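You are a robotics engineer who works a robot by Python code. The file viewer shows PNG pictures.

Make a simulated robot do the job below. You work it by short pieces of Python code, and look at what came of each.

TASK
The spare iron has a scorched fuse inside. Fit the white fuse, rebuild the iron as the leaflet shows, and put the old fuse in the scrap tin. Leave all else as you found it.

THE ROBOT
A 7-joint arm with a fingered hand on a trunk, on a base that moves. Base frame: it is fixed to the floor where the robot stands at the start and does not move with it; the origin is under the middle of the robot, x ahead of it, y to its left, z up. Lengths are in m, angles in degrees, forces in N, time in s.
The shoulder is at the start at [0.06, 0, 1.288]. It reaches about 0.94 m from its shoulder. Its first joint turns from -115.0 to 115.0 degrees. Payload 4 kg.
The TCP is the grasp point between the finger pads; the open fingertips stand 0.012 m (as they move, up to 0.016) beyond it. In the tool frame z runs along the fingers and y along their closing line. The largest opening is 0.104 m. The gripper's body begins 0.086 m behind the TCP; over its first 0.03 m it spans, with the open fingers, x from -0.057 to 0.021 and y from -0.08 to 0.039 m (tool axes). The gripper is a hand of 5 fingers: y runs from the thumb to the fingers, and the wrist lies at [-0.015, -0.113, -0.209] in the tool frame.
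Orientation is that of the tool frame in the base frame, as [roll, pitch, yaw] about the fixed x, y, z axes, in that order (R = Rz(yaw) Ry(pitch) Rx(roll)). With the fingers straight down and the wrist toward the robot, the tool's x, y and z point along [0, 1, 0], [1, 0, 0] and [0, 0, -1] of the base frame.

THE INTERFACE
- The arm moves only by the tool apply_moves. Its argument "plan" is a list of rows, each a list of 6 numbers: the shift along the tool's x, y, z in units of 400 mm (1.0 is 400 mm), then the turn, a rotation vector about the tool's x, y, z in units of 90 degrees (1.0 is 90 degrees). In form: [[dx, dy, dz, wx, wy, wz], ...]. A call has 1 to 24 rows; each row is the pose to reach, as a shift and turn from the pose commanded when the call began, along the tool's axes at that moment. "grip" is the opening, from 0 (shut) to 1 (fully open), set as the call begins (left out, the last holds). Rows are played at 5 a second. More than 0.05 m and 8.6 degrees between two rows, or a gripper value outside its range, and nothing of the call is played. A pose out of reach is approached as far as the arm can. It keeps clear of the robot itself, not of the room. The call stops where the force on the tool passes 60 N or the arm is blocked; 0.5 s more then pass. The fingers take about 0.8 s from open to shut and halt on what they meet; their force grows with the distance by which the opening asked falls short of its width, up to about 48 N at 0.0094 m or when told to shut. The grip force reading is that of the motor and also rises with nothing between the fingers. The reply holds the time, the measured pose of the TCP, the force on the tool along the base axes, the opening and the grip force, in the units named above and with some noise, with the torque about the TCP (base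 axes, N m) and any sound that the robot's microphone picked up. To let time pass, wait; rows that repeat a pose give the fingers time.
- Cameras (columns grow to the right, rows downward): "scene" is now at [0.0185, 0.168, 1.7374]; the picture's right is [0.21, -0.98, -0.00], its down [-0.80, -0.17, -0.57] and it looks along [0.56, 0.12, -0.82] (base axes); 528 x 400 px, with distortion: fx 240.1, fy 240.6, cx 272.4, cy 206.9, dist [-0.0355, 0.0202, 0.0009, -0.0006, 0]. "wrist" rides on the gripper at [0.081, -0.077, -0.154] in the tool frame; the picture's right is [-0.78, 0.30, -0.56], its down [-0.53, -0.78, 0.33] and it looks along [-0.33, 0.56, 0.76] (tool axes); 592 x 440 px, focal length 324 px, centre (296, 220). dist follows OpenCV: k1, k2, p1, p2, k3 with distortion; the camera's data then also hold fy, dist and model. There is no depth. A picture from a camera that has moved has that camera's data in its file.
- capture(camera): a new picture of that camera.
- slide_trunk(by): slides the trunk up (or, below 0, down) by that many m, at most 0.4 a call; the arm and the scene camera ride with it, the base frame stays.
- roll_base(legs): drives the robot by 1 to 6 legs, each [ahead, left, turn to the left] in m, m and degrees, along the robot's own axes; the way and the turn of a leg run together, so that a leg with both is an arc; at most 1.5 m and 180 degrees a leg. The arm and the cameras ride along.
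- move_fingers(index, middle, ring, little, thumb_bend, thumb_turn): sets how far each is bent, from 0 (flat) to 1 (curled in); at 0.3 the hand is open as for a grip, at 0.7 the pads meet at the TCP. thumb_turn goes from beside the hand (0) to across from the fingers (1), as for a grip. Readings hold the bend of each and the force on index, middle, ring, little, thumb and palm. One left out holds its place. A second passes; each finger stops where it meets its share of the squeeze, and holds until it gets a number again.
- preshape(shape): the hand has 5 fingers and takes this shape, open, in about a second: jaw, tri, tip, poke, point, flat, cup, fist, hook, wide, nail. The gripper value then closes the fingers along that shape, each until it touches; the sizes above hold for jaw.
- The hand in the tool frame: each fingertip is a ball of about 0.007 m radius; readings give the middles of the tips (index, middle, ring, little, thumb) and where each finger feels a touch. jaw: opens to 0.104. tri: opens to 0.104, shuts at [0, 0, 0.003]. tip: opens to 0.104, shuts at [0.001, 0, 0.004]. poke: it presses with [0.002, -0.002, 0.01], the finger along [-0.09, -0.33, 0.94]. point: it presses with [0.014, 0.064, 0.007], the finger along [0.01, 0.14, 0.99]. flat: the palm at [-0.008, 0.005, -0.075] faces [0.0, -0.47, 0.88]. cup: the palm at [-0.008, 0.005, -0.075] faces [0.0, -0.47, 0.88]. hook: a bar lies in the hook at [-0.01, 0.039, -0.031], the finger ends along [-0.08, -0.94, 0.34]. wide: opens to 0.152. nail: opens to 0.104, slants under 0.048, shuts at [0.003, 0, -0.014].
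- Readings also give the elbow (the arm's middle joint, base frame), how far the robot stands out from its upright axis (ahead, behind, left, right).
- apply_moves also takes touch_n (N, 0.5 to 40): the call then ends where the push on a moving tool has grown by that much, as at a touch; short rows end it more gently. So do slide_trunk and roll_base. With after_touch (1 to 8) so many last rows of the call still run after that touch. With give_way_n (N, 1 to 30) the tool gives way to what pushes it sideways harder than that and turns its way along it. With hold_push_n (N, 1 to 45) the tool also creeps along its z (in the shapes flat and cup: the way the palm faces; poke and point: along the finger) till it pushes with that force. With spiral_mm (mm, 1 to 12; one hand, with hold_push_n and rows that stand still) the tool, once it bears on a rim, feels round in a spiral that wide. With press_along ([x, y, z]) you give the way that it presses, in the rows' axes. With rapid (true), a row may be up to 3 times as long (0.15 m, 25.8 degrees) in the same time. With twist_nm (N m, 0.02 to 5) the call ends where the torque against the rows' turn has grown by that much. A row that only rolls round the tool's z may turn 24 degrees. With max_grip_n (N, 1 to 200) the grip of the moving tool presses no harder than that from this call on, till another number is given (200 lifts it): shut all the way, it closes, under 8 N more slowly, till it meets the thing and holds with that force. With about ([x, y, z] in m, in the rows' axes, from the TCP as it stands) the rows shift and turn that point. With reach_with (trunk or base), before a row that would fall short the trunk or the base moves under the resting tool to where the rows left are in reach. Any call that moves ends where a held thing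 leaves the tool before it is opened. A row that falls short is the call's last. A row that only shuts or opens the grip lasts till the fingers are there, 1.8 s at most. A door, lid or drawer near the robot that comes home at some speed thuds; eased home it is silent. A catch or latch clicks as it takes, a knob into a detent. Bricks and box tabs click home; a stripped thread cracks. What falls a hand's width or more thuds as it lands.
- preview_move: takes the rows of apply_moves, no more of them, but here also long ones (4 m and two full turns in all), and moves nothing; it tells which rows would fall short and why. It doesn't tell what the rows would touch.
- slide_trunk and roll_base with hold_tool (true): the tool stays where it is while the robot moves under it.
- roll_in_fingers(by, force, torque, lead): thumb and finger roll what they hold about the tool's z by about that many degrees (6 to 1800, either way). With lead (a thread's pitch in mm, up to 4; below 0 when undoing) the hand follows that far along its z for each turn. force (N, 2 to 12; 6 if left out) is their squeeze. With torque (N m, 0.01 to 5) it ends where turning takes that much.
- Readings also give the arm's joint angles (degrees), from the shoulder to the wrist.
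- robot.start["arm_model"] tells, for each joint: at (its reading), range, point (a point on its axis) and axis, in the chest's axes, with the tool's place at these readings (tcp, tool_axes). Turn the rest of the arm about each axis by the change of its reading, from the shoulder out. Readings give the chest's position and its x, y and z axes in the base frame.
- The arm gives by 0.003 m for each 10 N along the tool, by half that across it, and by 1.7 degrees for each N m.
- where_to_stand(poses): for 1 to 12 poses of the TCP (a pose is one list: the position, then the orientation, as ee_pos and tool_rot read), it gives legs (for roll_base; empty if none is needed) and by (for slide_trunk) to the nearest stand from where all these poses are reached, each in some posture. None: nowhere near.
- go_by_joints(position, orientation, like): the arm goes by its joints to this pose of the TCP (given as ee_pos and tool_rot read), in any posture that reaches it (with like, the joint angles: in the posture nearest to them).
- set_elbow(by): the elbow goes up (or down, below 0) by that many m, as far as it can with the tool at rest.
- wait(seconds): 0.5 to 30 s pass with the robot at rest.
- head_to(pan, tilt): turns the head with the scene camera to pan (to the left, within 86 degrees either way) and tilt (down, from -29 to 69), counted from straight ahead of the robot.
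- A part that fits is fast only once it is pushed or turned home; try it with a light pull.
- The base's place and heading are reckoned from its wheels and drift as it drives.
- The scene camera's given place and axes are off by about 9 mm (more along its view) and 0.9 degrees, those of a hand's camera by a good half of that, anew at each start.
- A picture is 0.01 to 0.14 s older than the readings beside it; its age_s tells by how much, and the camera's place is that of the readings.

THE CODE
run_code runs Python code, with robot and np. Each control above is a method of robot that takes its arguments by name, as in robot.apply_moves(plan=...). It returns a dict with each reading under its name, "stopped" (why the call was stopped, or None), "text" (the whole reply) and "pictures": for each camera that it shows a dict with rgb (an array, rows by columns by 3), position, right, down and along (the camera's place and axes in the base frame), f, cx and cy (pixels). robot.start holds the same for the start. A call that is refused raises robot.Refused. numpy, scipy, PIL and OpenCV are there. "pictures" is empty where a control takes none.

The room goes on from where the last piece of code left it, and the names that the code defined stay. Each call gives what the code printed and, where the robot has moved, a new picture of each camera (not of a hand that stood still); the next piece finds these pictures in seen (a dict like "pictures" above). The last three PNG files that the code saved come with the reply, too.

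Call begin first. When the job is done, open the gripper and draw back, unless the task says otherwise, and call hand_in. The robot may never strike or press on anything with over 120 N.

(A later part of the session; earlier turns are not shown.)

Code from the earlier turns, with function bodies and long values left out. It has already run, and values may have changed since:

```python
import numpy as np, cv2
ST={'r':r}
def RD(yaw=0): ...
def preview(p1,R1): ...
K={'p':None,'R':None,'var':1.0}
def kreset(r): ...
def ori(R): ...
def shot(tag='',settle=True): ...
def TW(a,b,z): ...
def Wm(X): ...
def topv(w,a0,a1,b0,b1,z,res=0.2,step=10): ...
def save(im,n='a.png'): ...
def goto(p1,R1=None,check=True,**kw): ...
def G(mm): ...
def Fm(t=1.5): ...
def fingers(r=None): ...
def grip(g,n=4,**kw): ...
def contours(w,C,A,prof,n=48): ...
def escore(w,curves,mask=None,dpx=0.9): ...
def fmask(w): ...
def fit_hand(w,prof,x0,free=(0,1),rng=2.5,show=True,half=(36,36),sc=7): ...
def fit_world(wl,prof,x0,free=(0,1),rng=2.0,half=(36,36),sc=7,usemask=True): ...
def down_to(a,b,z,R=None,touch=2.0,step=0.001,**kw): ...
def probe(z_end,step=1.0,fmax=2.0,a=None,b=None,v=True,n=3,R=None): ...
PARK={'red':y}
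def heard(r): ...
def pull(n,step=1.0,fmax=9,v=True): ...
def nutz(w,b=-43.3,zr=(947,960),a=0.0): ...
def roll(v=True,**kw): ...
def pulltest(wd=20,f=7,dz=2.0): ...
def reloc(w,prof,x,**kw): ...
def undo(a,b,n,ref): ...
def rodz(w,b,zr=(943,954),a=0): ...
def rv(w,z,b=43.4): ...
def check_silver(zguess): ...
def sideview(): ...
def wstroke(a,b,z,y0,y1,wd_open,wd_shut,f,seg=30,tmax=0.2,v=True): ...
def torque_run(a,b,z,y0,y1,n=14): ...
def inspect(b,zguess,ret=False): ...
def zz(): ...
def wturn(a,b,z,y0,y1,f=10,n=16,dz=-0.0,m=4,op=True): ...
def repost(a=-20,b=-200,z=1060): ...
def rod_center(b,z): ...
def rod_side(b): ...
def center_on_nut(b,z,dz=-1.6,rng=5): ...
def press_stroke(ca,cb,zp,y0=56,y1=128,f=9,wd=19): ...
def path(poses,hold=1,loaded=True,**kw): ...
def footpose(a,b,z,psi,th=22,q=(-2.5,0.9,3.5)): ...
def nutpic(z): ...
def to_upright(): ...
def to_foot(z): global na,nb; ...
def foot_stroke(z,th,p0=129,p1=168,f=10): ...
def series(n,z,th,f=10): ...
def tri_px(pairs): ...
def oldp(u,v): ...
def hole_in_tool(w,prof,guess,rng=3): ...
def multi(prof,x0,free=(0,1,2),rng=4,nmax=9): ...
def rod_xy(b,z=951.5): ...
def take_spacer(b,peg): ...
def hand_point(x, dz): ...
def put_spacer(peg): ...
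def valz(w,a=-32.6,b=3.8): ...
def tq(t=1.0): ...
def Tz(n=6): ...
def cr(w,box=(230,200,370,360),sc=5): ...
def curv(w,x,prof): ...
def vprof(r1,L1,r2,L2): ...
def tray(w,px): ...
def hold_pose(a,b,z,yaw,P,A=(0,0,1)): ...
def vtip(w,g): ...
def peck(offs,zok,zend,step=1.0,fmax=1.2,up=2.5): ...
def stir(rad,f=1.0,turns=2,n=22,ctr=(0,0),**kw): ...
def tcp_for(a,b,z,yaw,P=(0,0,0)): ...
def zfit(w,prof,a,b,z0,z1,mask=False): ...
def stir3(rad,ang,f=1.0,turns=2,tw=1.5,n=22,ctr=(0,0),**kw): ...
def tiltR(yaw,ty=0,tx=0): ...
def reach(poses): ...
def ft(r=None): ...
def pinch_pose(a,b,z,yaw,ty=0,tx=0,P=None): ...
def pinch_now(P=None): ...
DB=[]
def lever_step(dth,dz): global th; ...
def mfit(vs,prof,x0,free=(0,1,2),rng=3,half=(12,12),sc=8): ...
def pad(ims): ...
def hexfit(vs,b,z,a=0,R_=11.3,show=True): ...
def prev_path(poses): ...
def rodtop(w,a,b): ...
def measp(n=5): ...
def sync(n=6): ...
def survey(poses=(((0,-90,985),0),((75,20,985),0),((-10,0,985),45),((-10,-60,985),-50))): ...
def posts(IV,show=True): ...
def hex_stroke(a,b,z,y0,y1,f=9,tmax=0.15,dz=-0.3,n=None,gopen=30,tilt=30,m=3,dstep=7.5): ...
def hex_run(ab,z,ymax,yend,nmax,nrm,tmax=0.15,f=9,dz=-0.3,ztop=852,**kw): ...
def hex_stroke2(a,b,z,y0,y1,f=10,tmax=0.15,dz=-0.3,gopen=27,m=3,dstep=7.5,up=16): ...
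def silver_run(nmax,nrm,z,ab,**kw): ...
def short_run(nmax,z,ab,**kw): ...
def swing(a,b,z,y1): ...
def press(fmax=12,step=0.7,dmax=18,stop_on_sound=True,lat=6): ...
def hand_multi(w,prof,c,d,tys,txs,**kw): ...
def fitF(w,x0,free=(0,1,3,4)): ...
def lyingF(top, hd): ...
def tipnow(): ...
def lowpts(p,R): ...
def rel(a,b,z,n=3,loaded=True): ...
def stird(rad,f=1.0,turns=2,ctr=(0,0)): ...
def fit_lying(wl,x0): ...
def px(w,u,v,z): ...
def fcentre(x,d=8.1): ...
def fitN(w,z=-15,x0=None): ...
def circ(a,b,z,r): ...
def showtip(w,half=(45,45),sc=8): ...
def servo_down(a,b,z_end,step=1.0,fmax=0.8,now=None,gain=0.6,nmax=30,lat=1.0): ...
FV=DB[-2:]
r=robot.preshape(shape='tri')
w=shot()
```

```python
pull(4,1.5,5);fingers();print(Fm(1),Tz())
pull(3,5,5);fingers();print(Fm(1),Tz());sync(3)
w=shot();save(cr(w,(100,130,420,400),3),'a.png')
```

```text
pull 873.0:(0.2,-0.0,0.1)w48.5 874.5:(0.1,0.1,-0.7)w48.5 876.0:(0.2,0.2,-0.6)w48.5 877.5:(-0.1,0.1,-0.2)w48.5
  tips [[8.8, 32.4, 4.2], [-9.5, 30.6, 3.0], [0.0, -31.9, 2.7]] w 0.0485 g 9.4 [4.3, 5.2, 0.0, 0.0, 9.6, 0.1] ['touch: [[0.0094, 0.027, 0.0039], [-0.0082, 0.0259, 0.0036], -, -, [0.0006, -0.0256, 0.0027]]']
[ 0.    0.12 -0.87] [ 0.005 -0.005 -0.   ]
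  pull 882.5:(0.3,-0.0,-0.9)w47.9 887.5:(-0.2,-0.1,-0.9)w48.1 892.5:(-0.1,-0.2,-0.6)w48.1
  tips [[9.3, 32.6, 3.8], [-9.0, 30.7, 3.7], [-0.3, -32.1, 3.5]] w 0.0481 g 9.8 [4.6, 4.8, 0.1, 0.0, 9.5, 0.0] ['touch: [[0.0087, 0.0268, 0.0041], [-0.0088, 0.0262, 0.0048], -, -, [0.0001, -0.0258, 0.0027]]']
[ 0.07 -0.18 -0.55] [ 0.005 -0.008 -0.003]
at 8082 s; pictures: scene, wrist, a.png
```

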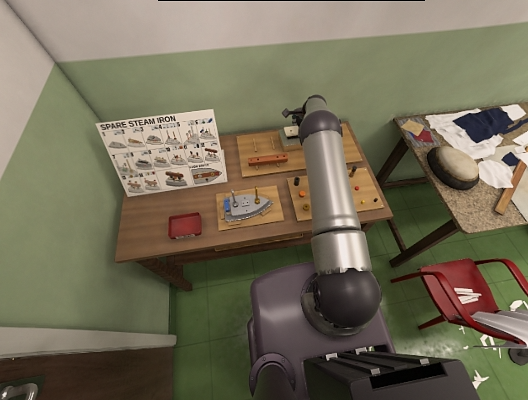

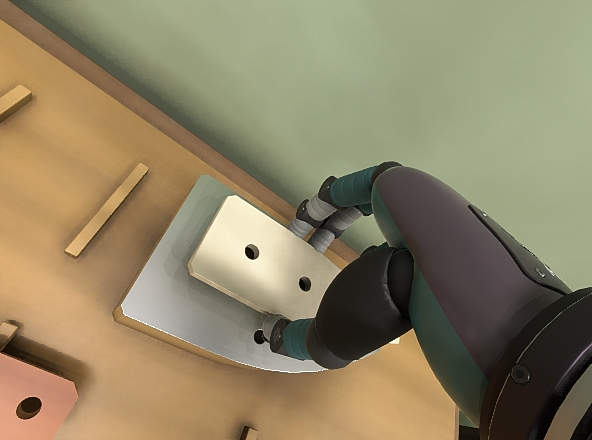

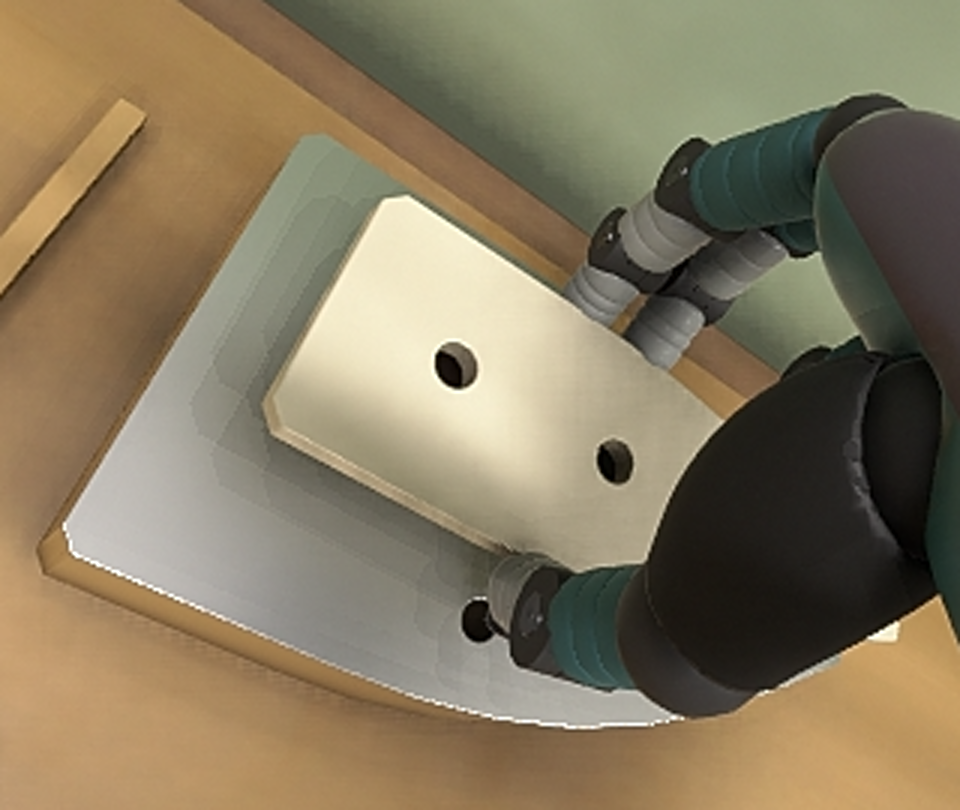

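```python
goto(TW(314,-279,905),None,v=False)
goto(TW(210,-358,905),RD(0.7),v=False,step=0.02);fingers()
goto(TW(210,-358,842),None,v=False,step=0.012);print(sync(4))
w=shot();save(w['rgb'],'a.png')
why,log=probe(824,1.5,0.5);fingers()
```

```text
tips [[9.3, 32.6, 3.8], [-9.4, 30.3, 3.0], [0.0, -31.6, 3.0]] w 0.0482 g 10.3 [4.2, 5.3, 0.0, 0.1, 9.5, 0.0] ['touch: [[0.009, 0.0267, 0.0041], [-0.0095, 0.0256, 0.003], -, -, [0.001, -0.0275, 0.0028]]']
[0.5 1.  0.7]
  force 841.0:(0.2,-0.2,-0.6) 839.4:(-0.0,0.0,-0.5) 837.9:(0.1,-0.1,-0.9) 836.5:(0.3,0.3,-0.4) 835.0:(-0.4,0.0,-0.4) 833.4:(0.2,0.1,-0.7) 832.0:(-0.1,0.4,-0.5) 830.5:(-0.3,0.1,-0.4) 829.3:(-0.3,-0.1,1.7)
  tips [[9.3, 32.6, 3.8], [-9.0, 31.4, 4.2], [-0.2, -31.6, 3.0]] w 0.0478 g 10.3 [4.7, 4.7, 0.0, 0.0, 9.7, 0.1] ['touch: [[0.0089, 0.0266, 0.0042], [-0.009, 0.0255, 0.0033], -, -, [0.0005, -0.0266, 0.0036]]']
at 8103 s; pictures: scene, wrist, a.png
```

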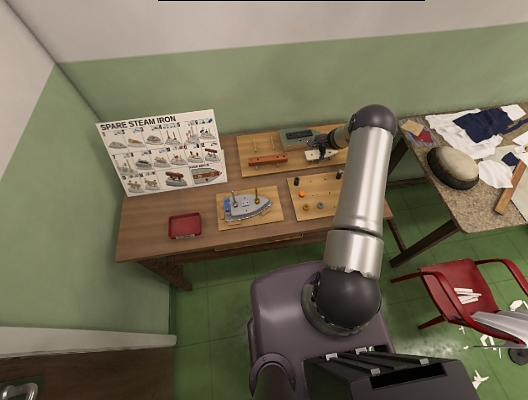

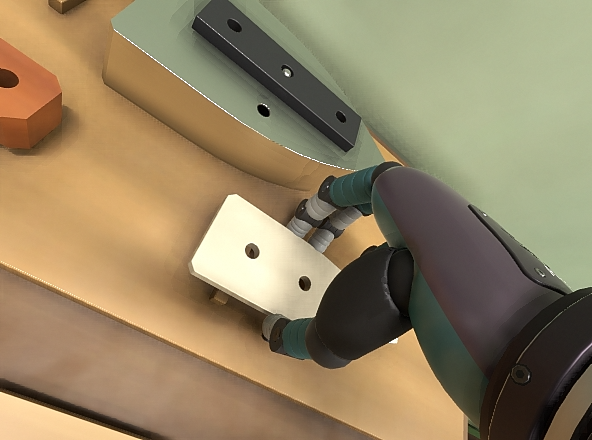

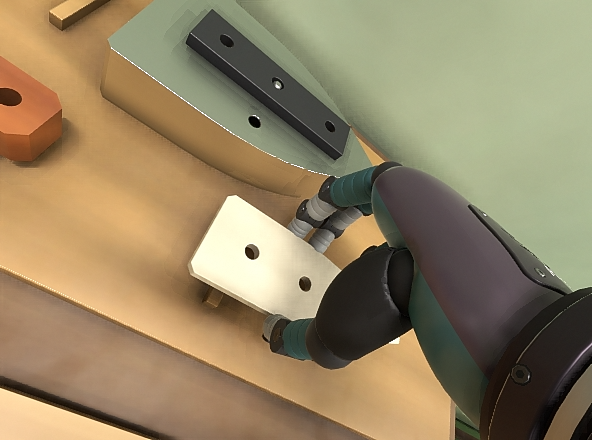

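```python
print(sync(4));PARK['cream']=(Wm(K['p']),0.7,'tri; plate bottom = TCP-7.2; middle hole at tool x=-5.8');print(PARK['cream'])
grip(G(68),n=5);goto(TW(210,-358,900),None,v=False,step=0.02)
print(px(FV[1],413,374,812.6),px(FV[1],421,358,812.6),px(FV[1],50,157,812.6))
r=robot.preshape(shape='wide');ST['r']=r;fingers()
goto(TW(300,-420,960),RD(0),v=False);sync(3);w=shot();CV=[w]
for yw,ty in((90,-35),(90,-45),(90,-25),(70,-35)):
    print(yw,ty,preview(*pinch_pose(305,-285,826,yw,ty))[:150])
print(preview(TW(313,-450,845),RD(0))[:100])
save(topv(w,240,400,-420,-190,864.6,res=0.25,step=10),'a.png')
save(topv(w,240,400,-420,-190,812.6,res=0.25,step=10),'b.png')
```

```text
[0.1 0.2 0.5]
(array([ 210.6, -357.7,  829.9]), 0.7, 'tri; plate bottom = TCP-7.2; middle hole at tool x=-5.8')
[ 391.1 -550.2  812.6] [ 421.3 -565.5  812.6] [399.7  -0.  812.6]
  tips [[6.0, 81.7, -13.4], [-10.7, 81.4, -12.4], [-0.6, -84.4, -15.2]] w 0.1502 g 0.1 [0.0, 0.1, 0.1, 0.0, 0.0, 0.0] []
90 -35 would fall short: row 13 (row 13: joint 4 at its end (1 is at the shoulder); short by 0.012 m and 6.0 degrees; the last pose is in reach with the trun
90 -45 every row is in reach
fingertips at the last pose, as now bent (base frame): [[0.959, -0.001, 0.834], [0.971, -0.003, 0.845], [0.98, -0.005, 0.86], [0
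90 -25 would fall short: row 9, 10, 11, 12, 13 (row 9: joint 4 at its end (1 is at the shoulder); short by 0.006 m and 3.0 degrees; no clear posture reaches 
70 -35 every row is in reach
fingertips at the last pose, as now bent (base frame): [[0.989, -0.008, 0.837], [1.001, -0.015, 0.846], [1.011, -0.022, 0.859], 
would fall short: row 2, 3 (row 2: joint 4 at its end (1 is at the shoulder); short by 0.021 m and 0
at 8113 s; pictures: scene, wrist, a.png, b.png
```

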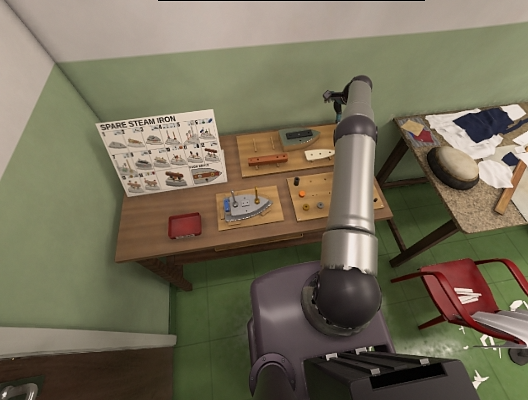

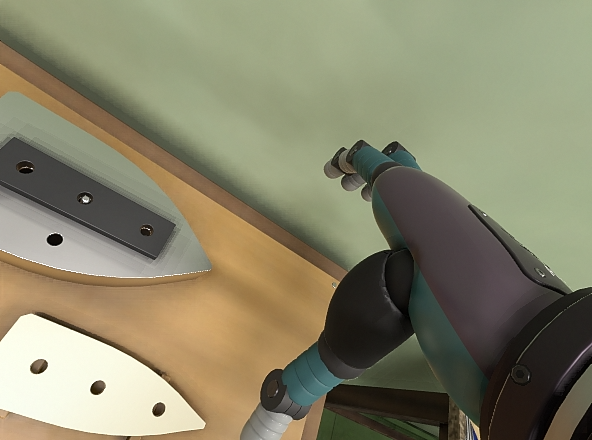

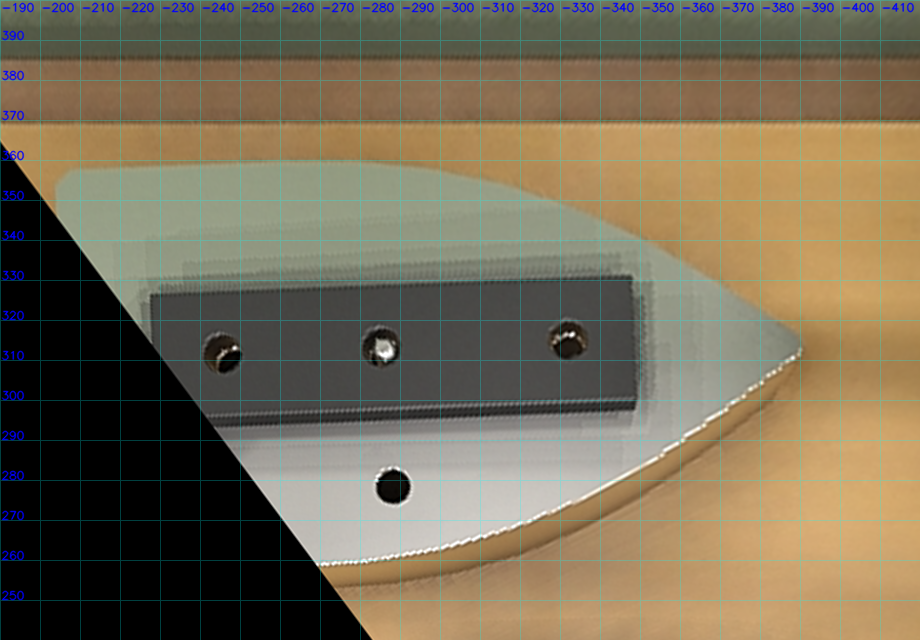

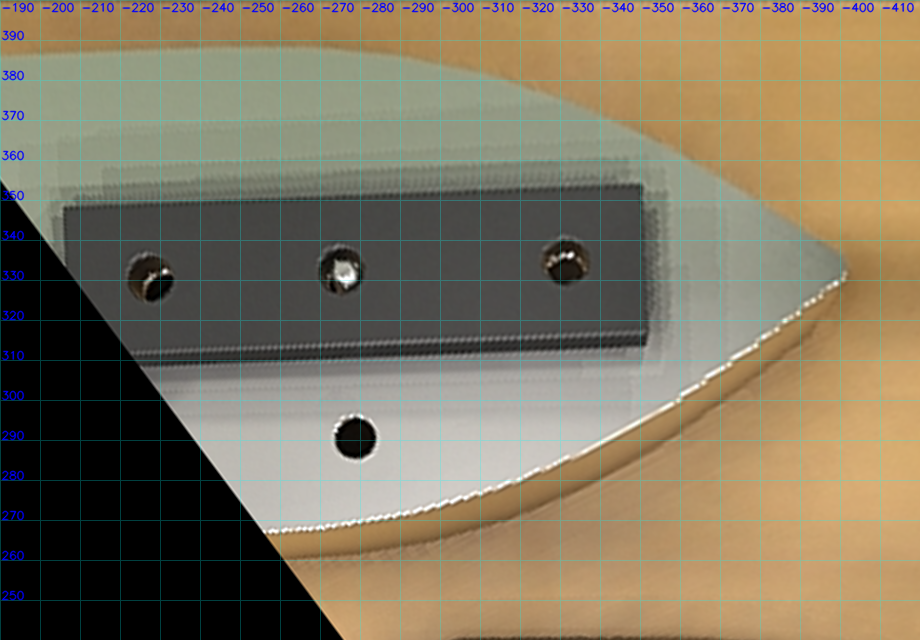

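```python
grip(0.86,n=4);fingers()
goto(TW(305,-330,940),RD(2),v=False)
r=robot.slide_trunk(by=-0.08,hold_tool=True);kreset(r);print(r['stopped'],r['chest position'],r['elbow'],r['joint angles'])
goto(TW(313.3,-276,900),RD(2.1),v=False);print(sync(4))
print(preview(*pinch_pose(305,-285,826,90,-35))[:50]);print(preview(TW(303,-450,840),RD(0))[:100])
print(ST['r']['fingertips'])
goto(TW(313.3,-276,862),RD(2.1),v=False,step=0.012);print(sync(4),Fm(0.6))
w=shot();save(w['rgb'],'a.png')
```

```text
tips [[5.3, 70.9, -5.1], [-10.9, 73.0, -4.1], [-0.3, -73.4, -5.0]] w 0.1307 g 0.1 [0.1, 0.0, 0.1, 0.0, 0.0, 0.0] []
None [0.207, 0.2298, 1.1371] [0.5609, 0.0854, 1.2598] [9.0, 69.6, -19.3, 40.3, 41.8, 39.9, -38.5]
[ 0.6  0.3 -0.4]
every row is in reach
fingertips at the last pose,
every row is in reach
fingertips at the last pose, as now bent (base frame): [[0.984, -0.256, 0.845]
[[0.0053, 0.0709, -0.0051], [-0.0109, 0.073, -0.0041], [-0.0281, 0.0736, -0.0082], [-0.0434, 0.0695, -0.0289], [-0.0003, -0.0734, -0.005]]
[ 0.7 -0.2  0.5] [-0.43  0.45  0.07]
at 8125 s; pictures: scene, wrist, a.png
```

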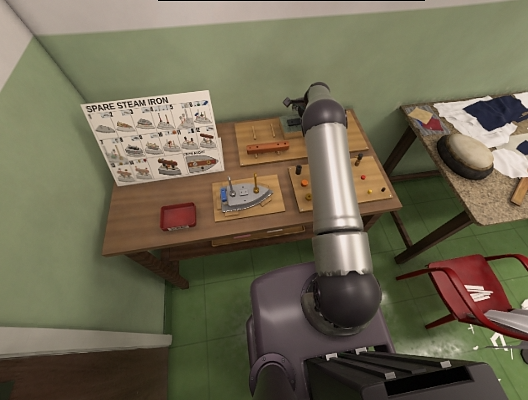

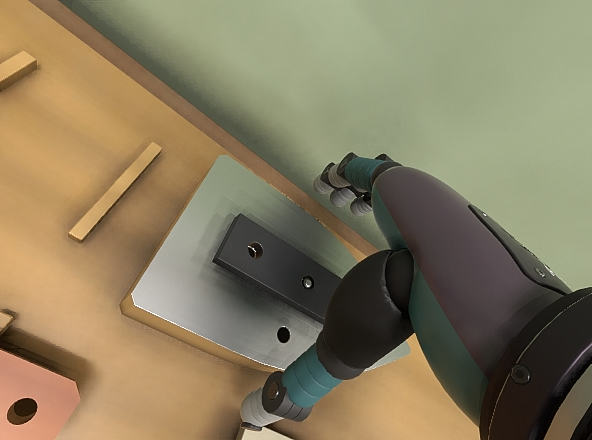

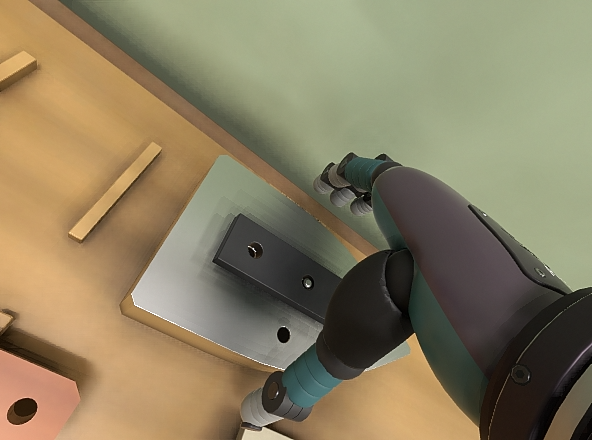

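```python
why,log=probe(847,3.8,1.5)
grip(0.6,n=8,max_grip_n=16);fingers();print(Fm(0.8),Tz())
pull(3,1.0,6);fingers();print(Fm(1),Tz())
w=shot();save(cr(w,(100,130,420,400),3),'a.png')
```

```text
end 858.9:(0.1,-0.1,-0.2) 855.1:(0.0,-0.2,0.2) 851.4:(-0.0,0.1,0.1) 847.5:(-0.1,-0.1,-0.0) 847.0:(0.1,-0.0,-0.2)
  tips [[5.4, 58.8, 2.3], [-11.1, 55.7, 3.6], [-0.3, -60.1, 1.5]] w 0.1041 g 16.4 [9.6, 3.8, 2.4, 0.0, 17.5, 0.1] ['touch: [[0.0064, 0.053, -0.0075], [-0.0092, 0.0513, 0.0044], [-0.0272, 0.0482, 0.0003], -, [0.0014, -0.0519, -0.0073]]']
[-1.49 -0.46  2.68] [-0.002 -0.008  0.027]
  pull 847.9:(-0.1,-0.3,2.2)w97.4 848.9:(0.4,0.5,0.1)w98.1 849.9:(-0.0,-0.1,-1.2)w98.2
  tips [[7.3, 57.8, 2.5], [-10.6, 56.8, 4.7], [0.0, -60.2, 0.7]] w 0.0982 g 15.9 [7.7, 4.1, 2.7, 0.1, 14.6, 0.0] ['touch: [[0.007, 0.0517, -0.0066], [-0.0104, 0.0507, 0.0043], [-0.0253, 0.0482, -0.0001], -, [0.0003, -0.0526, -0.0058]]']
[ 0.05 -0.14 -0.84] [0.02  0.073 0.013]
at 8148 s; pictures: scene, wrist, a.png
```

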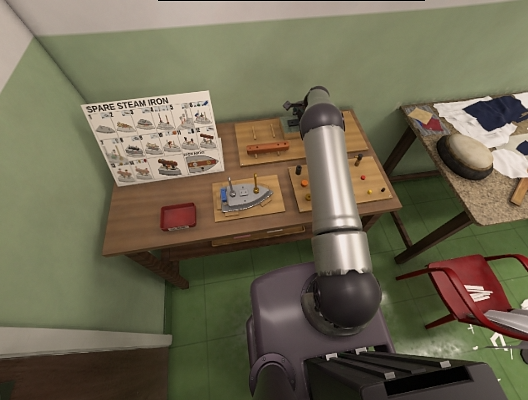

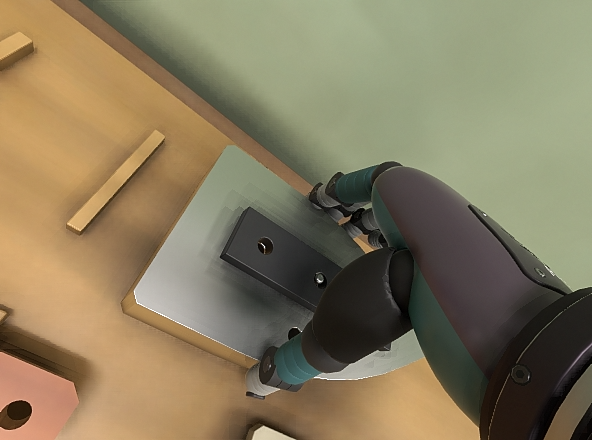

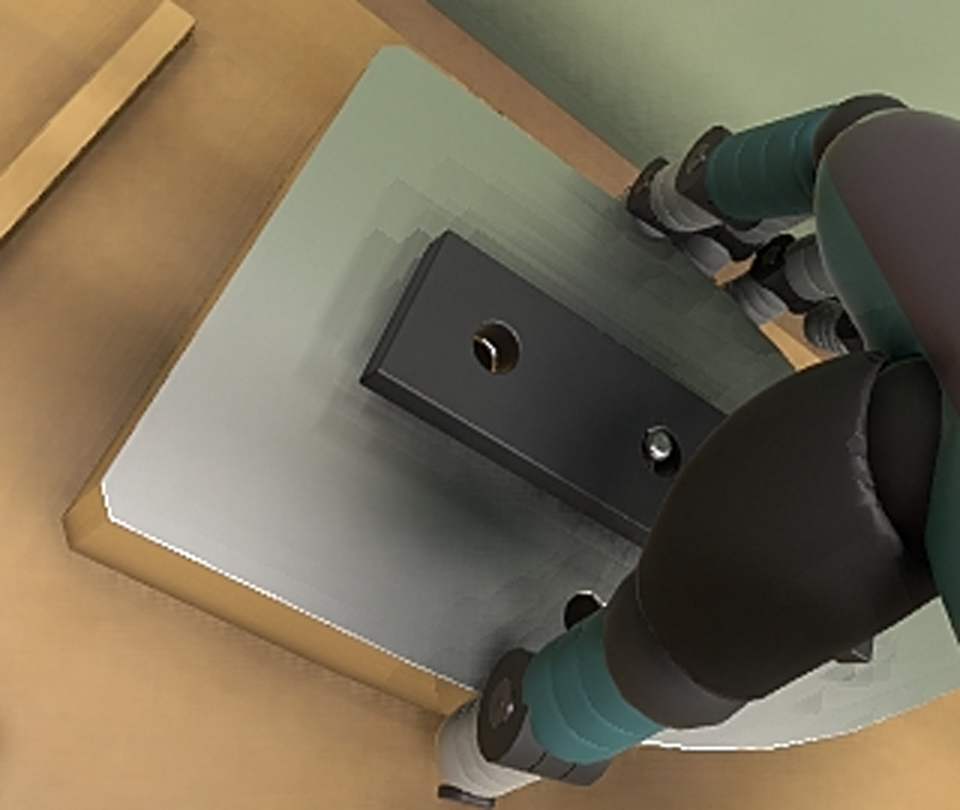

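```python
pull(2,1.0,6);fingers();print(Fm(1),Tz())
w=shot()
save(topv(CV[0],170,290,-420,-250,829.9,res=0.2,step=10),'a.png')
save(topv(CV[0],170,290,-420,-250,812.6,res=0.2,step=10),'b.png')
save(cr(w,(100,130,420,440),3),'c.png')
```

```text
pull 850.9:(-0.5,-0.0,-1.4)w97.3 851.9:(-0.6,-0.3,-1.2)w98.0
  tips [[5.8, 56.8, 3.2], [-11.7, 54.6, 3.9], [-0.1, -59.9, 2.3]] w 0.098 g 16.7 [6.3, 4.1, 2.1, 0.0, 13.0, 0.0] ['touch: [[0.0069, 0.0515, -0.0033], [-0.0108, 0.0501, 0.0037], [-0.0257, 0.0472, 0.0012], -, [0.0002, -0.0544, -0.0028]]']
[-0.53 -0.57 -0.57] [0.057 0.11  0.013]
at 8156 s; pictures: scene, wrist, a.png, b.png, c.png
```

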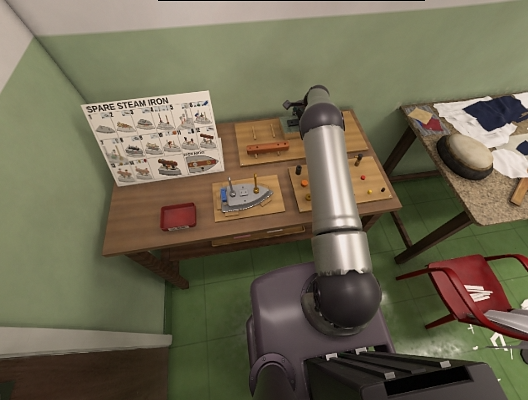

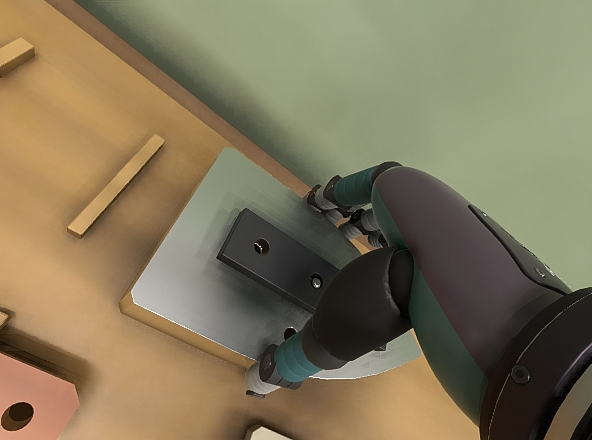

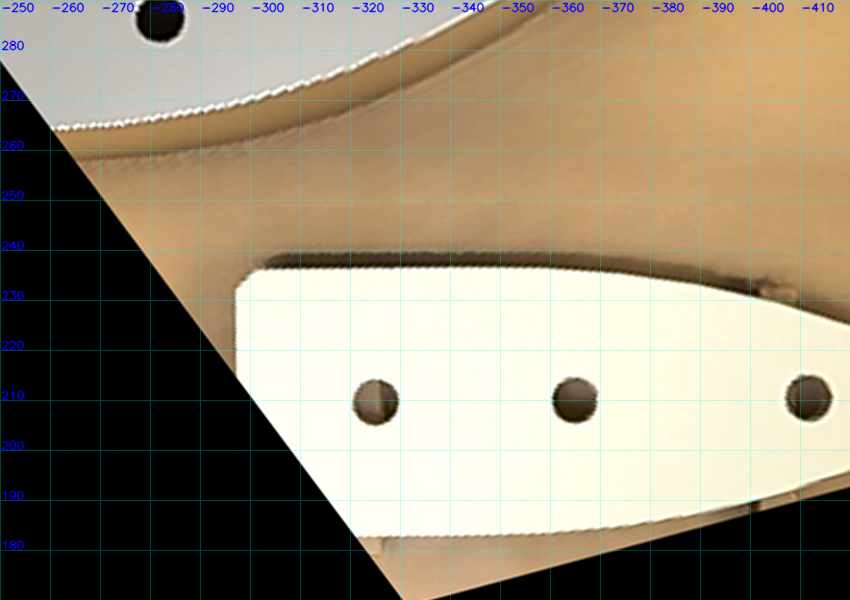

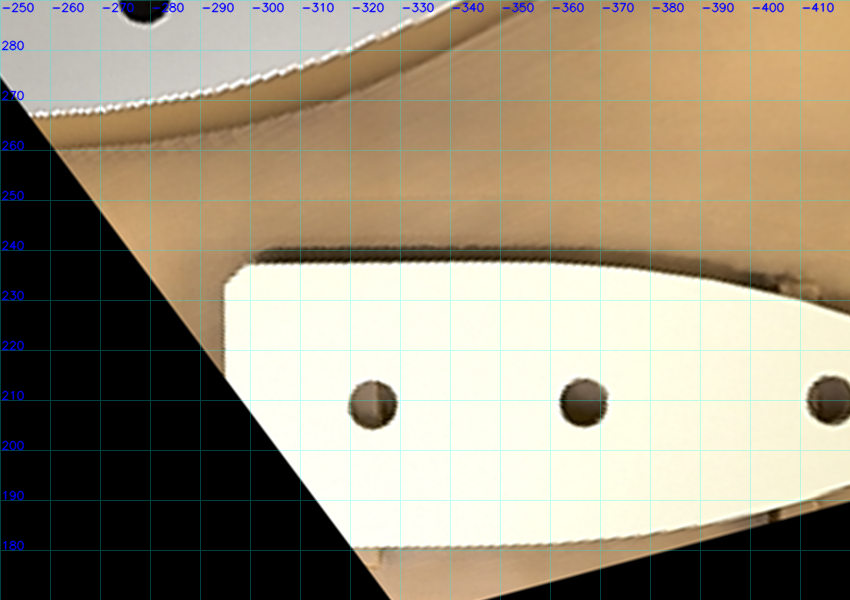

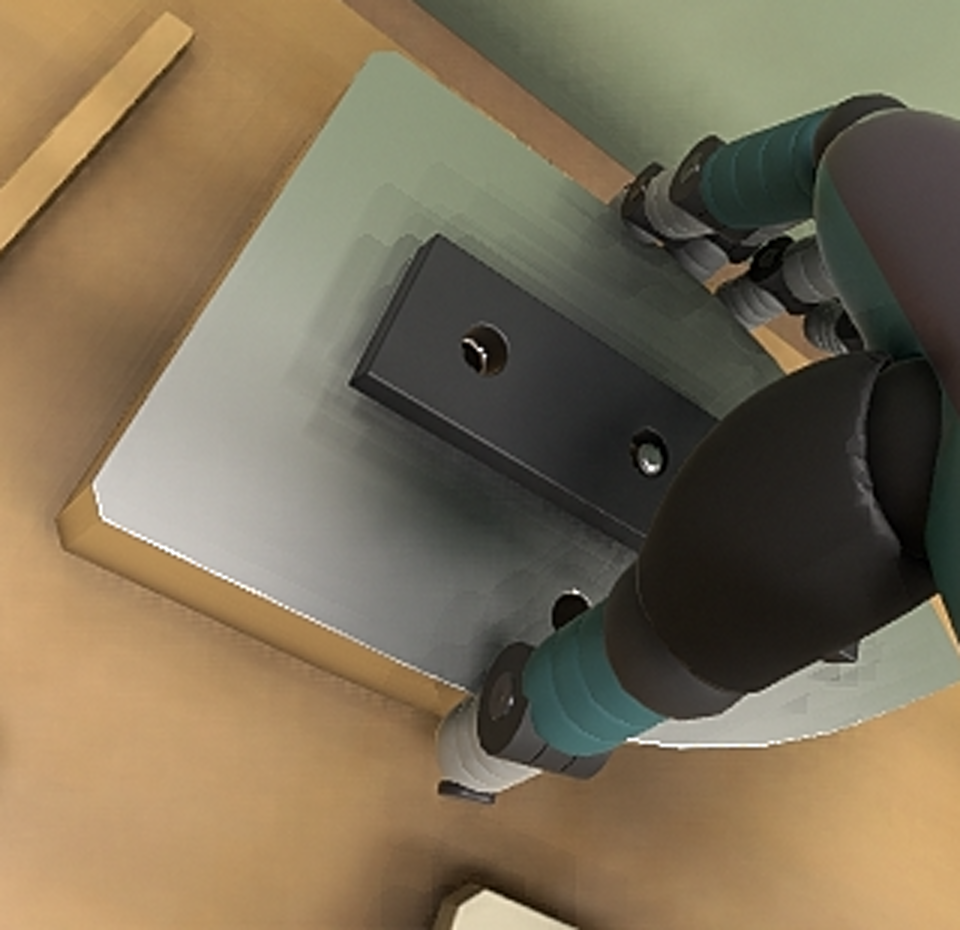

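```python
why,log=probe(847,1.2,0.5)
grip(0.86,n=5);fingers();goto(TW(313,-285,905),None,v=False,step=0.02)
r=robot.preshape(shape='jaw');ST['r']=r;grip(G(48),n=4);fingers();print(ST['r']['fingertips'])
goto(TW(313,-330,925),RD(2),v=False);sync(4);w=shot()
def holefit(w,a,b,z,r=4.6,rng=3):
    return fit_world(w,[('full',r,0)],(a,b,z),rng=rng,half=(14,14),sc=9)
ims=[]
for a,b in((311.8,-245.5),(313.5,-285.2),(315,-331.7)):
    y,im=holefit(w,a,b,864.6);print(y);ims.append(im)
save(np.hstack(ims),'a.png');save(topv(w,250,380,-400,-190,864.6,res=0.25,step=10),'b.png')
```

```text
force 850.7:(0.6,-0.5,2.8)
  tips [[6.4, 72.0, -6.1], [-10.9, 72.5, -4.6], [1.7, -73.0, -7.2]] w 0.1312 g 0.0 [0.0, 0.0, 0.0, 0.0, 0.0, 0.0] []
  tips [[5.9, 31.5, 4.0], [-10.6, 31.0, 3.9], [0.0, -31.8, 3.6]] w 0.0477 g 0.0 [0.1, 0.0, 0.1, 0.0, 0.1, 0.1] []
[[0.0059, 0.0315, 0.004], [-0.0106, 0.031, 0.0039], [-0.028, 0.0317, -0.0001], [-0.0433, 0.0327, -0.0121], [0.0, -0.0318, 0.0036]]
[ 309.56 -245.35  864.6 ]
[ 310.95 -284.4   864.6 ]
[ 312.33 -331.72  864.6 ]
at 8168 s; pictures: scene, wrist, a.png, b.png
```

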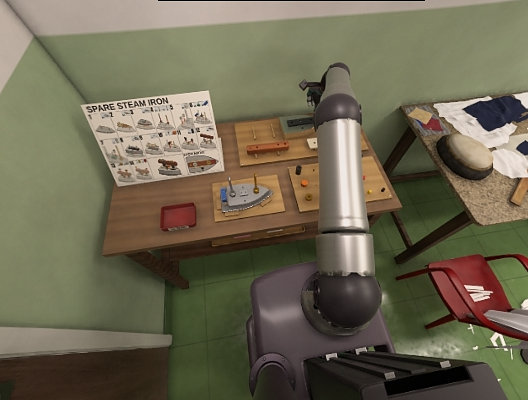

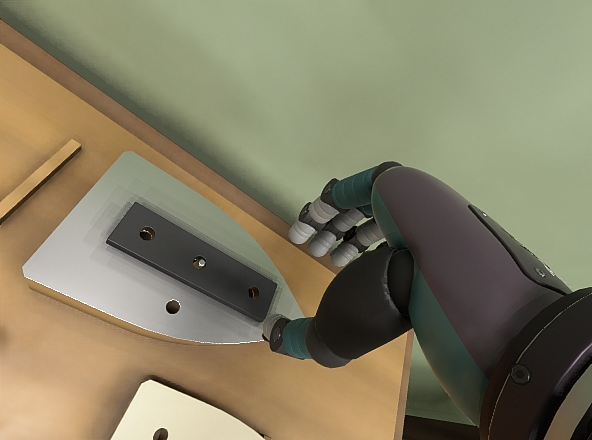

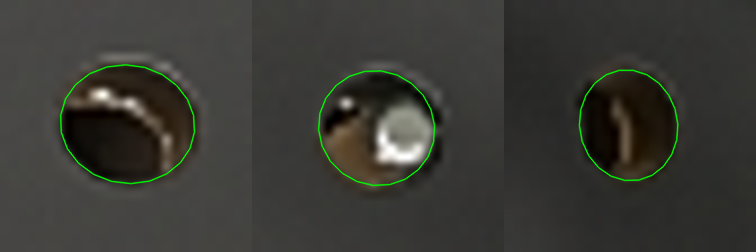

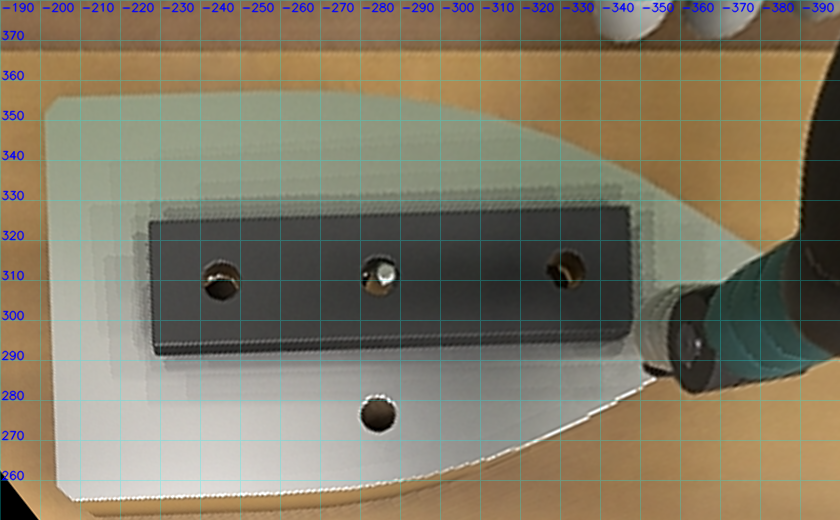

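```python
goto(TW(311,-280,880),RD(1.9),v=False);sync(4)
goto(TW(311,-280,870),RD(1.9),v=False);print(sync(4))
why,log=probe(862,1.0,1.0);fingers()
rel(0,0,0.7);sync(3);print(Wm(K['p']),Fm(0.5))
grip(G(18),n=7,max_grip_n=24);fingers();print(ST['r']['fingertips'],Fm(0.8),Tz())
pull(3,1.0,6);fingers();print(Fm(1),Tz())
w=shot();save(cr(w,(100,130,420,440),3),'c.png')
```

```text
[1.2 0.3 0.7]
  force 870.0:(-0.1,0.1,-0.0) 868.7:(-0.0,-0.3,0.0) 867.7:(0.3,-0.3,-0.1) 866.6:(-0.0,0.9,1.8)
  tips [[5.9, 31.5, 4.0], [-10.6, 31.0, 3.9], [0.0, -31.8, 3.6]] w 0.0478 g 0.1 [0.6, 0.7, 0.0, 0.0, 1.0, 0.0] ['touch: [[0.0104, 0.0332, 0.0118], [-0.0088, 0.0299, 0.012], -, -, [0.0042, -0.036, 0.0119]]']
[ 312.2 -279.7  867.1] [0.05 0.08 2.36]
  tips [[7.8, 20.2, 4.1], [-11.5, 19.8, 4.3], [0.1, -21.4, 3.4]] w 0.0246 g 24.3 [12.1, 6.6, 4.2, 0.0, 22.1, 0.0] ['touch: [[0.0064, 0.0163, 0.0042], [-0.0112, 0.0155, 0.004], [-0.028, 0.0159, 0.0032], -, [-0.0002, -0.0158, 0.0034]]']
[[0.0078, 0.0202, 0.0041], [-0.0115, 0.0198, 0.0043], [-0.0276, 0.0189, -0.0005], [-0.0424, 0.0163, -0.0121], [0.0001, -0.0214, 0.0034]] [ 0.32 -0.5   2.34] [-0.077 -0.003  0.07 ]
  pull 868.1:(-0.4,-0.9,-0.0)w24.2 869.1:(-0.5,-0.4,3.0)w19.1 870.1:(-0.1,0.8,4.2)w18.9
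  tips [[4.9, 13.7, 3.0], [-11.9, 17.6, 3.9], [-0.2, -15.3, 1.6]] w 0.0189 g 5.9 [2.0, 2.6, 0.1, 0.0, 8.1, 0.0] ['touch: [[0.0084, 0.0143, 0.0112], [-0.0137, 0.0145, 0.0106], -, -, [-0.0004, -0.0169, 0.0091]]']
[0.18 0.74 4.55] [0.032 0.005 0.007]
at 8200 s; pictures: scene, wrist, c.png
```

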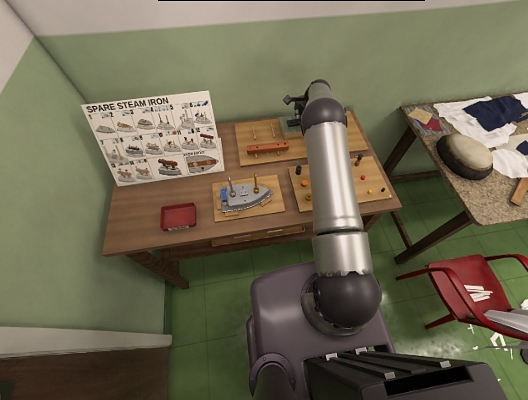

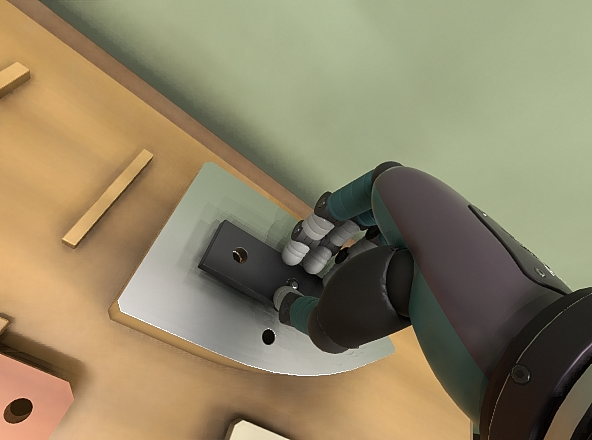

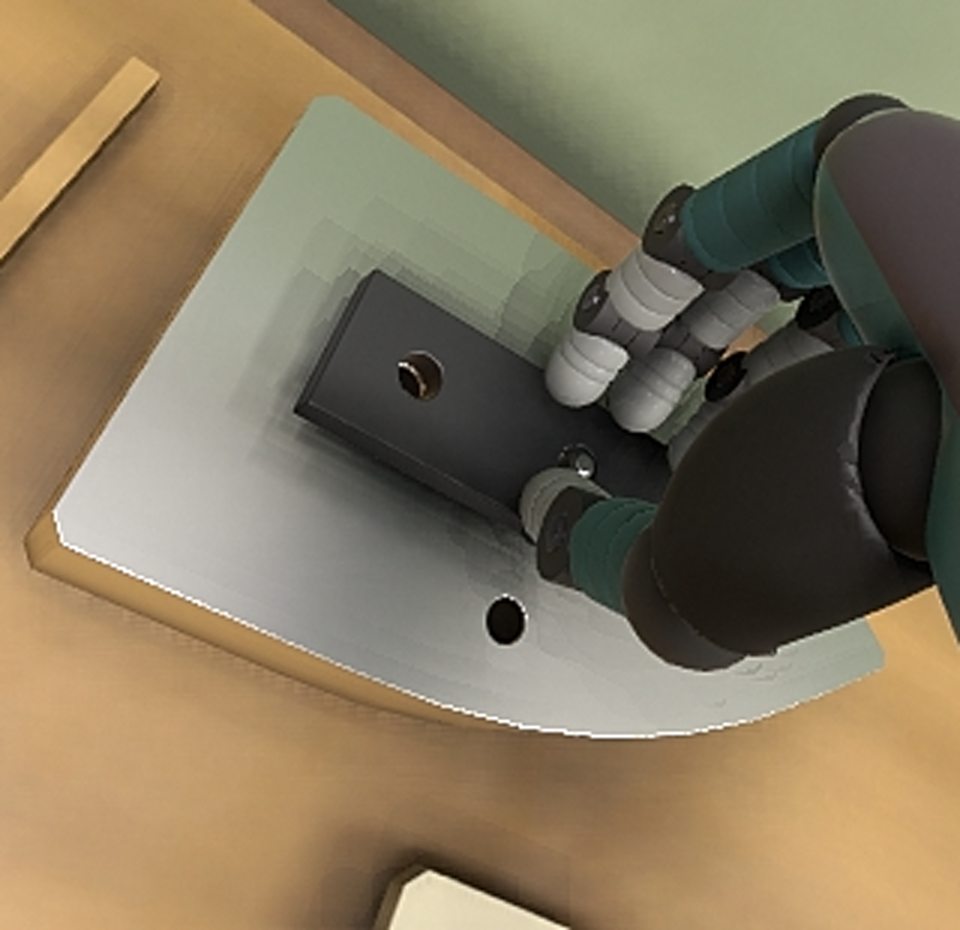

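```python
print(sync(4),Wm(K['p']))
grip(G(48),n=4);goto(TW(311,-280,905),None,v=False,step=0.02)
print(PARK)
for i,d in enumerate(DB):
    r=d['r']
    if r.get('shape')=='wide' or r.get('grip_width',0)>0.085 and r.get('grasp_force',0)>2:
        print(i,r['t'],r['shape'],Wm(d['tp']),np.round(r['tool_rot'],0),r['grip_width'],r['grasp_force'],r['finger forces'],r.get('touch'),r.get('mean force'),r['wrist_torque'])
```

```text
[1.2 0.9 3.7] [ 313.3 -278.8  873.8]
  [track reset] [-1.988  -0.6161 -3.6529]
{'red': array([   6.37, -473.83,  822.3 ]), 'yel': array([ -62.5 , -473.85,  812.6 ]), 'bra': array([ -48.64, -234.61,  826.3 ]), 'sil': array([ -50.55, -294.54,  826.3 ]), 'handle': (array([0.9001, 0.0984, 0.84  ]), array([[ 0.2353,  0.9719,  0.0015],
       [ 0.9719, -0.2353, -0.004 ],
       [-0.0036,  0.0024, -1.    ]])), 'p4': array([  77.04, -413.52,  848.4 ]), 'valve_pose': (array([ 0.6865, -0.2121,  0.8653]), array([[ 0.2352,  0.9714,  0.0332],
       [ 0.9713, -0.2336, -0.0446],
       [-0.0355,  0.0427, -0.9985]])), 'valve': array([  76.5, -472.3,  871.8]), 'dial': array([  15.77, -233.53,  829.3 ]), 'old': array([ -64.29, -529.56,  828.2 ]), 'p1': array([  75.4, -223.3,  848.4]), 'cream': (array([ 210.6, -357.7,  829.9]), 0.7, 'tri; plate bottom = TCP-7.2; middle hole at tool x=-5.8')}
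148 8113.0 wide [ 300.6 -419.2  959. ] [-180.   -0.   76.] 0.1518 0.1 [0.1, 0.0, 0.0, 0.0, 0.0, 0.0] None [-0.1, -0.14, -0.54] [0.0, -0.01, -0.02]
149 8125.3 wide [ 314.4 -276.3  862.7] [-180.   -0.   78.] 0.1306 0.0 [0.0, 0.0, 0.1, 0.1, 0.0, 0.0] None [0.17, -0.04, -0.21] [-0.02, 0.03, -0.01]
150 8148.1 wide [ 313.5 -276.4  849.9] [-180.   -0.   78.] 0.0975 16.1 [7.6, 4.1, 2.7, 0.0, 13.8, 0.0] [[0.0061, 0.0521, -0.006], [-0.0091, 0.0503, 0.0035], [-0.0273, 0.0478, -0.0003], None, [0.0002, -0.0533, -0.0057]] [0.26, -0.24, -0.88] [0.03, 0.1, 0.0]
151 8156.1 wide [ 313.5 -276.4  851.9] [-180.    0.   78.] 0.0981 15.9 [6.7, 4.3, 1.5, 0.0, 11.8, 0.0] [[0.0071, 0.0524, -0.0029], [-0.0097, 0.0502, 0.0051], [-0.0253, 0.0465, 0.0008], None, [-0.0004, -0.0532, -0.0017]] [0.63, -0.51, 0.2] [0.04, 0.05, -0.01]
at 8205 s; pictures: scene, wrist
```

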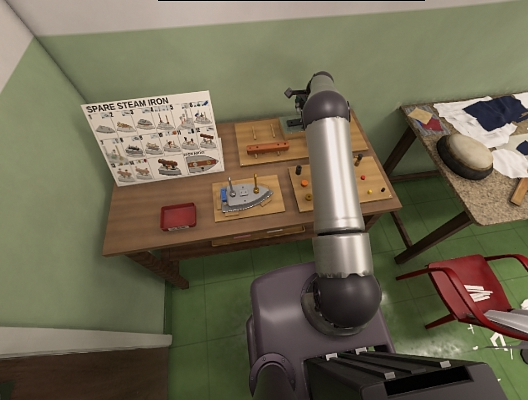

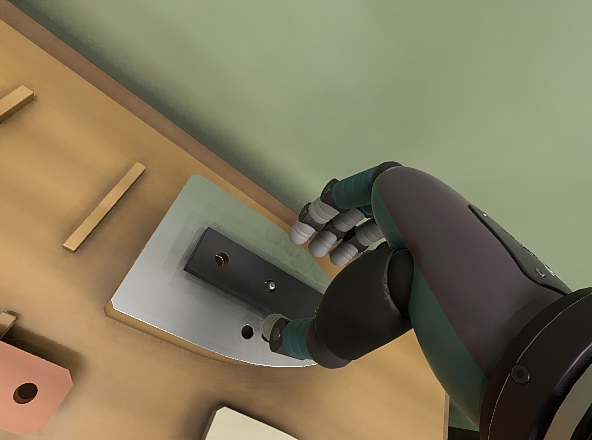

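```python
goto(TW(313,-330,925),RD(2),v=False);sync(4);w=shot()
hs=[holefit(w,a,b,864.0,rng=4)[0] for a,b in((309.6,-245.5),(311,-285.2),(312.3,-331.7))];print(hs)
cyaw=np.degrees(np.arctan2(hs[2][0]-hs[0][0],hs[0][1]-hs[2][1]));cc=(hs[0]+hs[2])/2;print(cyaw,cc)
r=robot.preshape(shape='wide');ST['r']=r;grip(0.9,n=4);fingers()
a0=cc[0]-0.4-7
goto(TW(a0,-276,900),RD(cyaw),v=False);sync(4)
goto(TW(a0,-276,858),RD(cyaw),v=False,step=0.012);print(sync(4),Fm(0.5))
why,log=probe(846,4,1.5);print(sync(3))
grip(0.55,n=8,max_grip_n=28);fingers();print(ST['r']['fingertips'],Fm(0.8),Tz(),sync(3),Wm(K['p']))
w=shot();save(cr(w,(100,130,420,440),3),'c.png')
```

```text
[array([ 311.45, -244.62,  864.  ]), array([ 313.12, -283.79,  864.  ]), array([ 315.14, -331.31,  864.  ])]
2.43735008961406 [ 313.295 -287.965  864.   ]
  tips [[5.8, 75.2, -7.5], [-10.8, 74.8, -6.8], [0.2, -75.9, -8.3]] w 0.137 g 0.0 [0.0, 0.0, 0.0, 0.0, 0.0, 0.0] []
[-0.9  0.5  0.7] [ 0.28  0.05 -0.06]
  end 855.2:(0.1,0.1,0.0) 850.8:(0.1,0.0,-0.2) 846.6:(0.3,0.1,-0.2) 846.0:(-0.2,-0.2,-0.2)
[-0.1 -0.6 -0.4]
  tips [[6.1, 59.7, 3.5], [-11.7, 53.7, 3.8], [0.0, -59.6, 0.7]] w 0.1018 g 28.3 [17.1, 12.0, 3.7, 0.1, 30.5, 0.1] ['touch: [[0.0066, 0.0523, -0.0059], [-0.011, 0.0497, 0.0046], [-0.0272, 0.047, 0.0007], -, [0.0006, -0.0538, -0.006]]']
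[[0.0061, 0.0597, 0.0035], [-0.0117, 0.0537, 0.0038], [-0.028, 0.0523, 0.0009], [-0.0435, 0.0494, -0.0146], [0.0, -0.0596, 0.0007]] [ 1.19 -0.59  5.75] [ 0.103 -0.02  -0.145] [1.2 0.8 4.1] [ 306.  -274.9  849.6]
at 8234 s; pictures: scene, wrist, c.png
```

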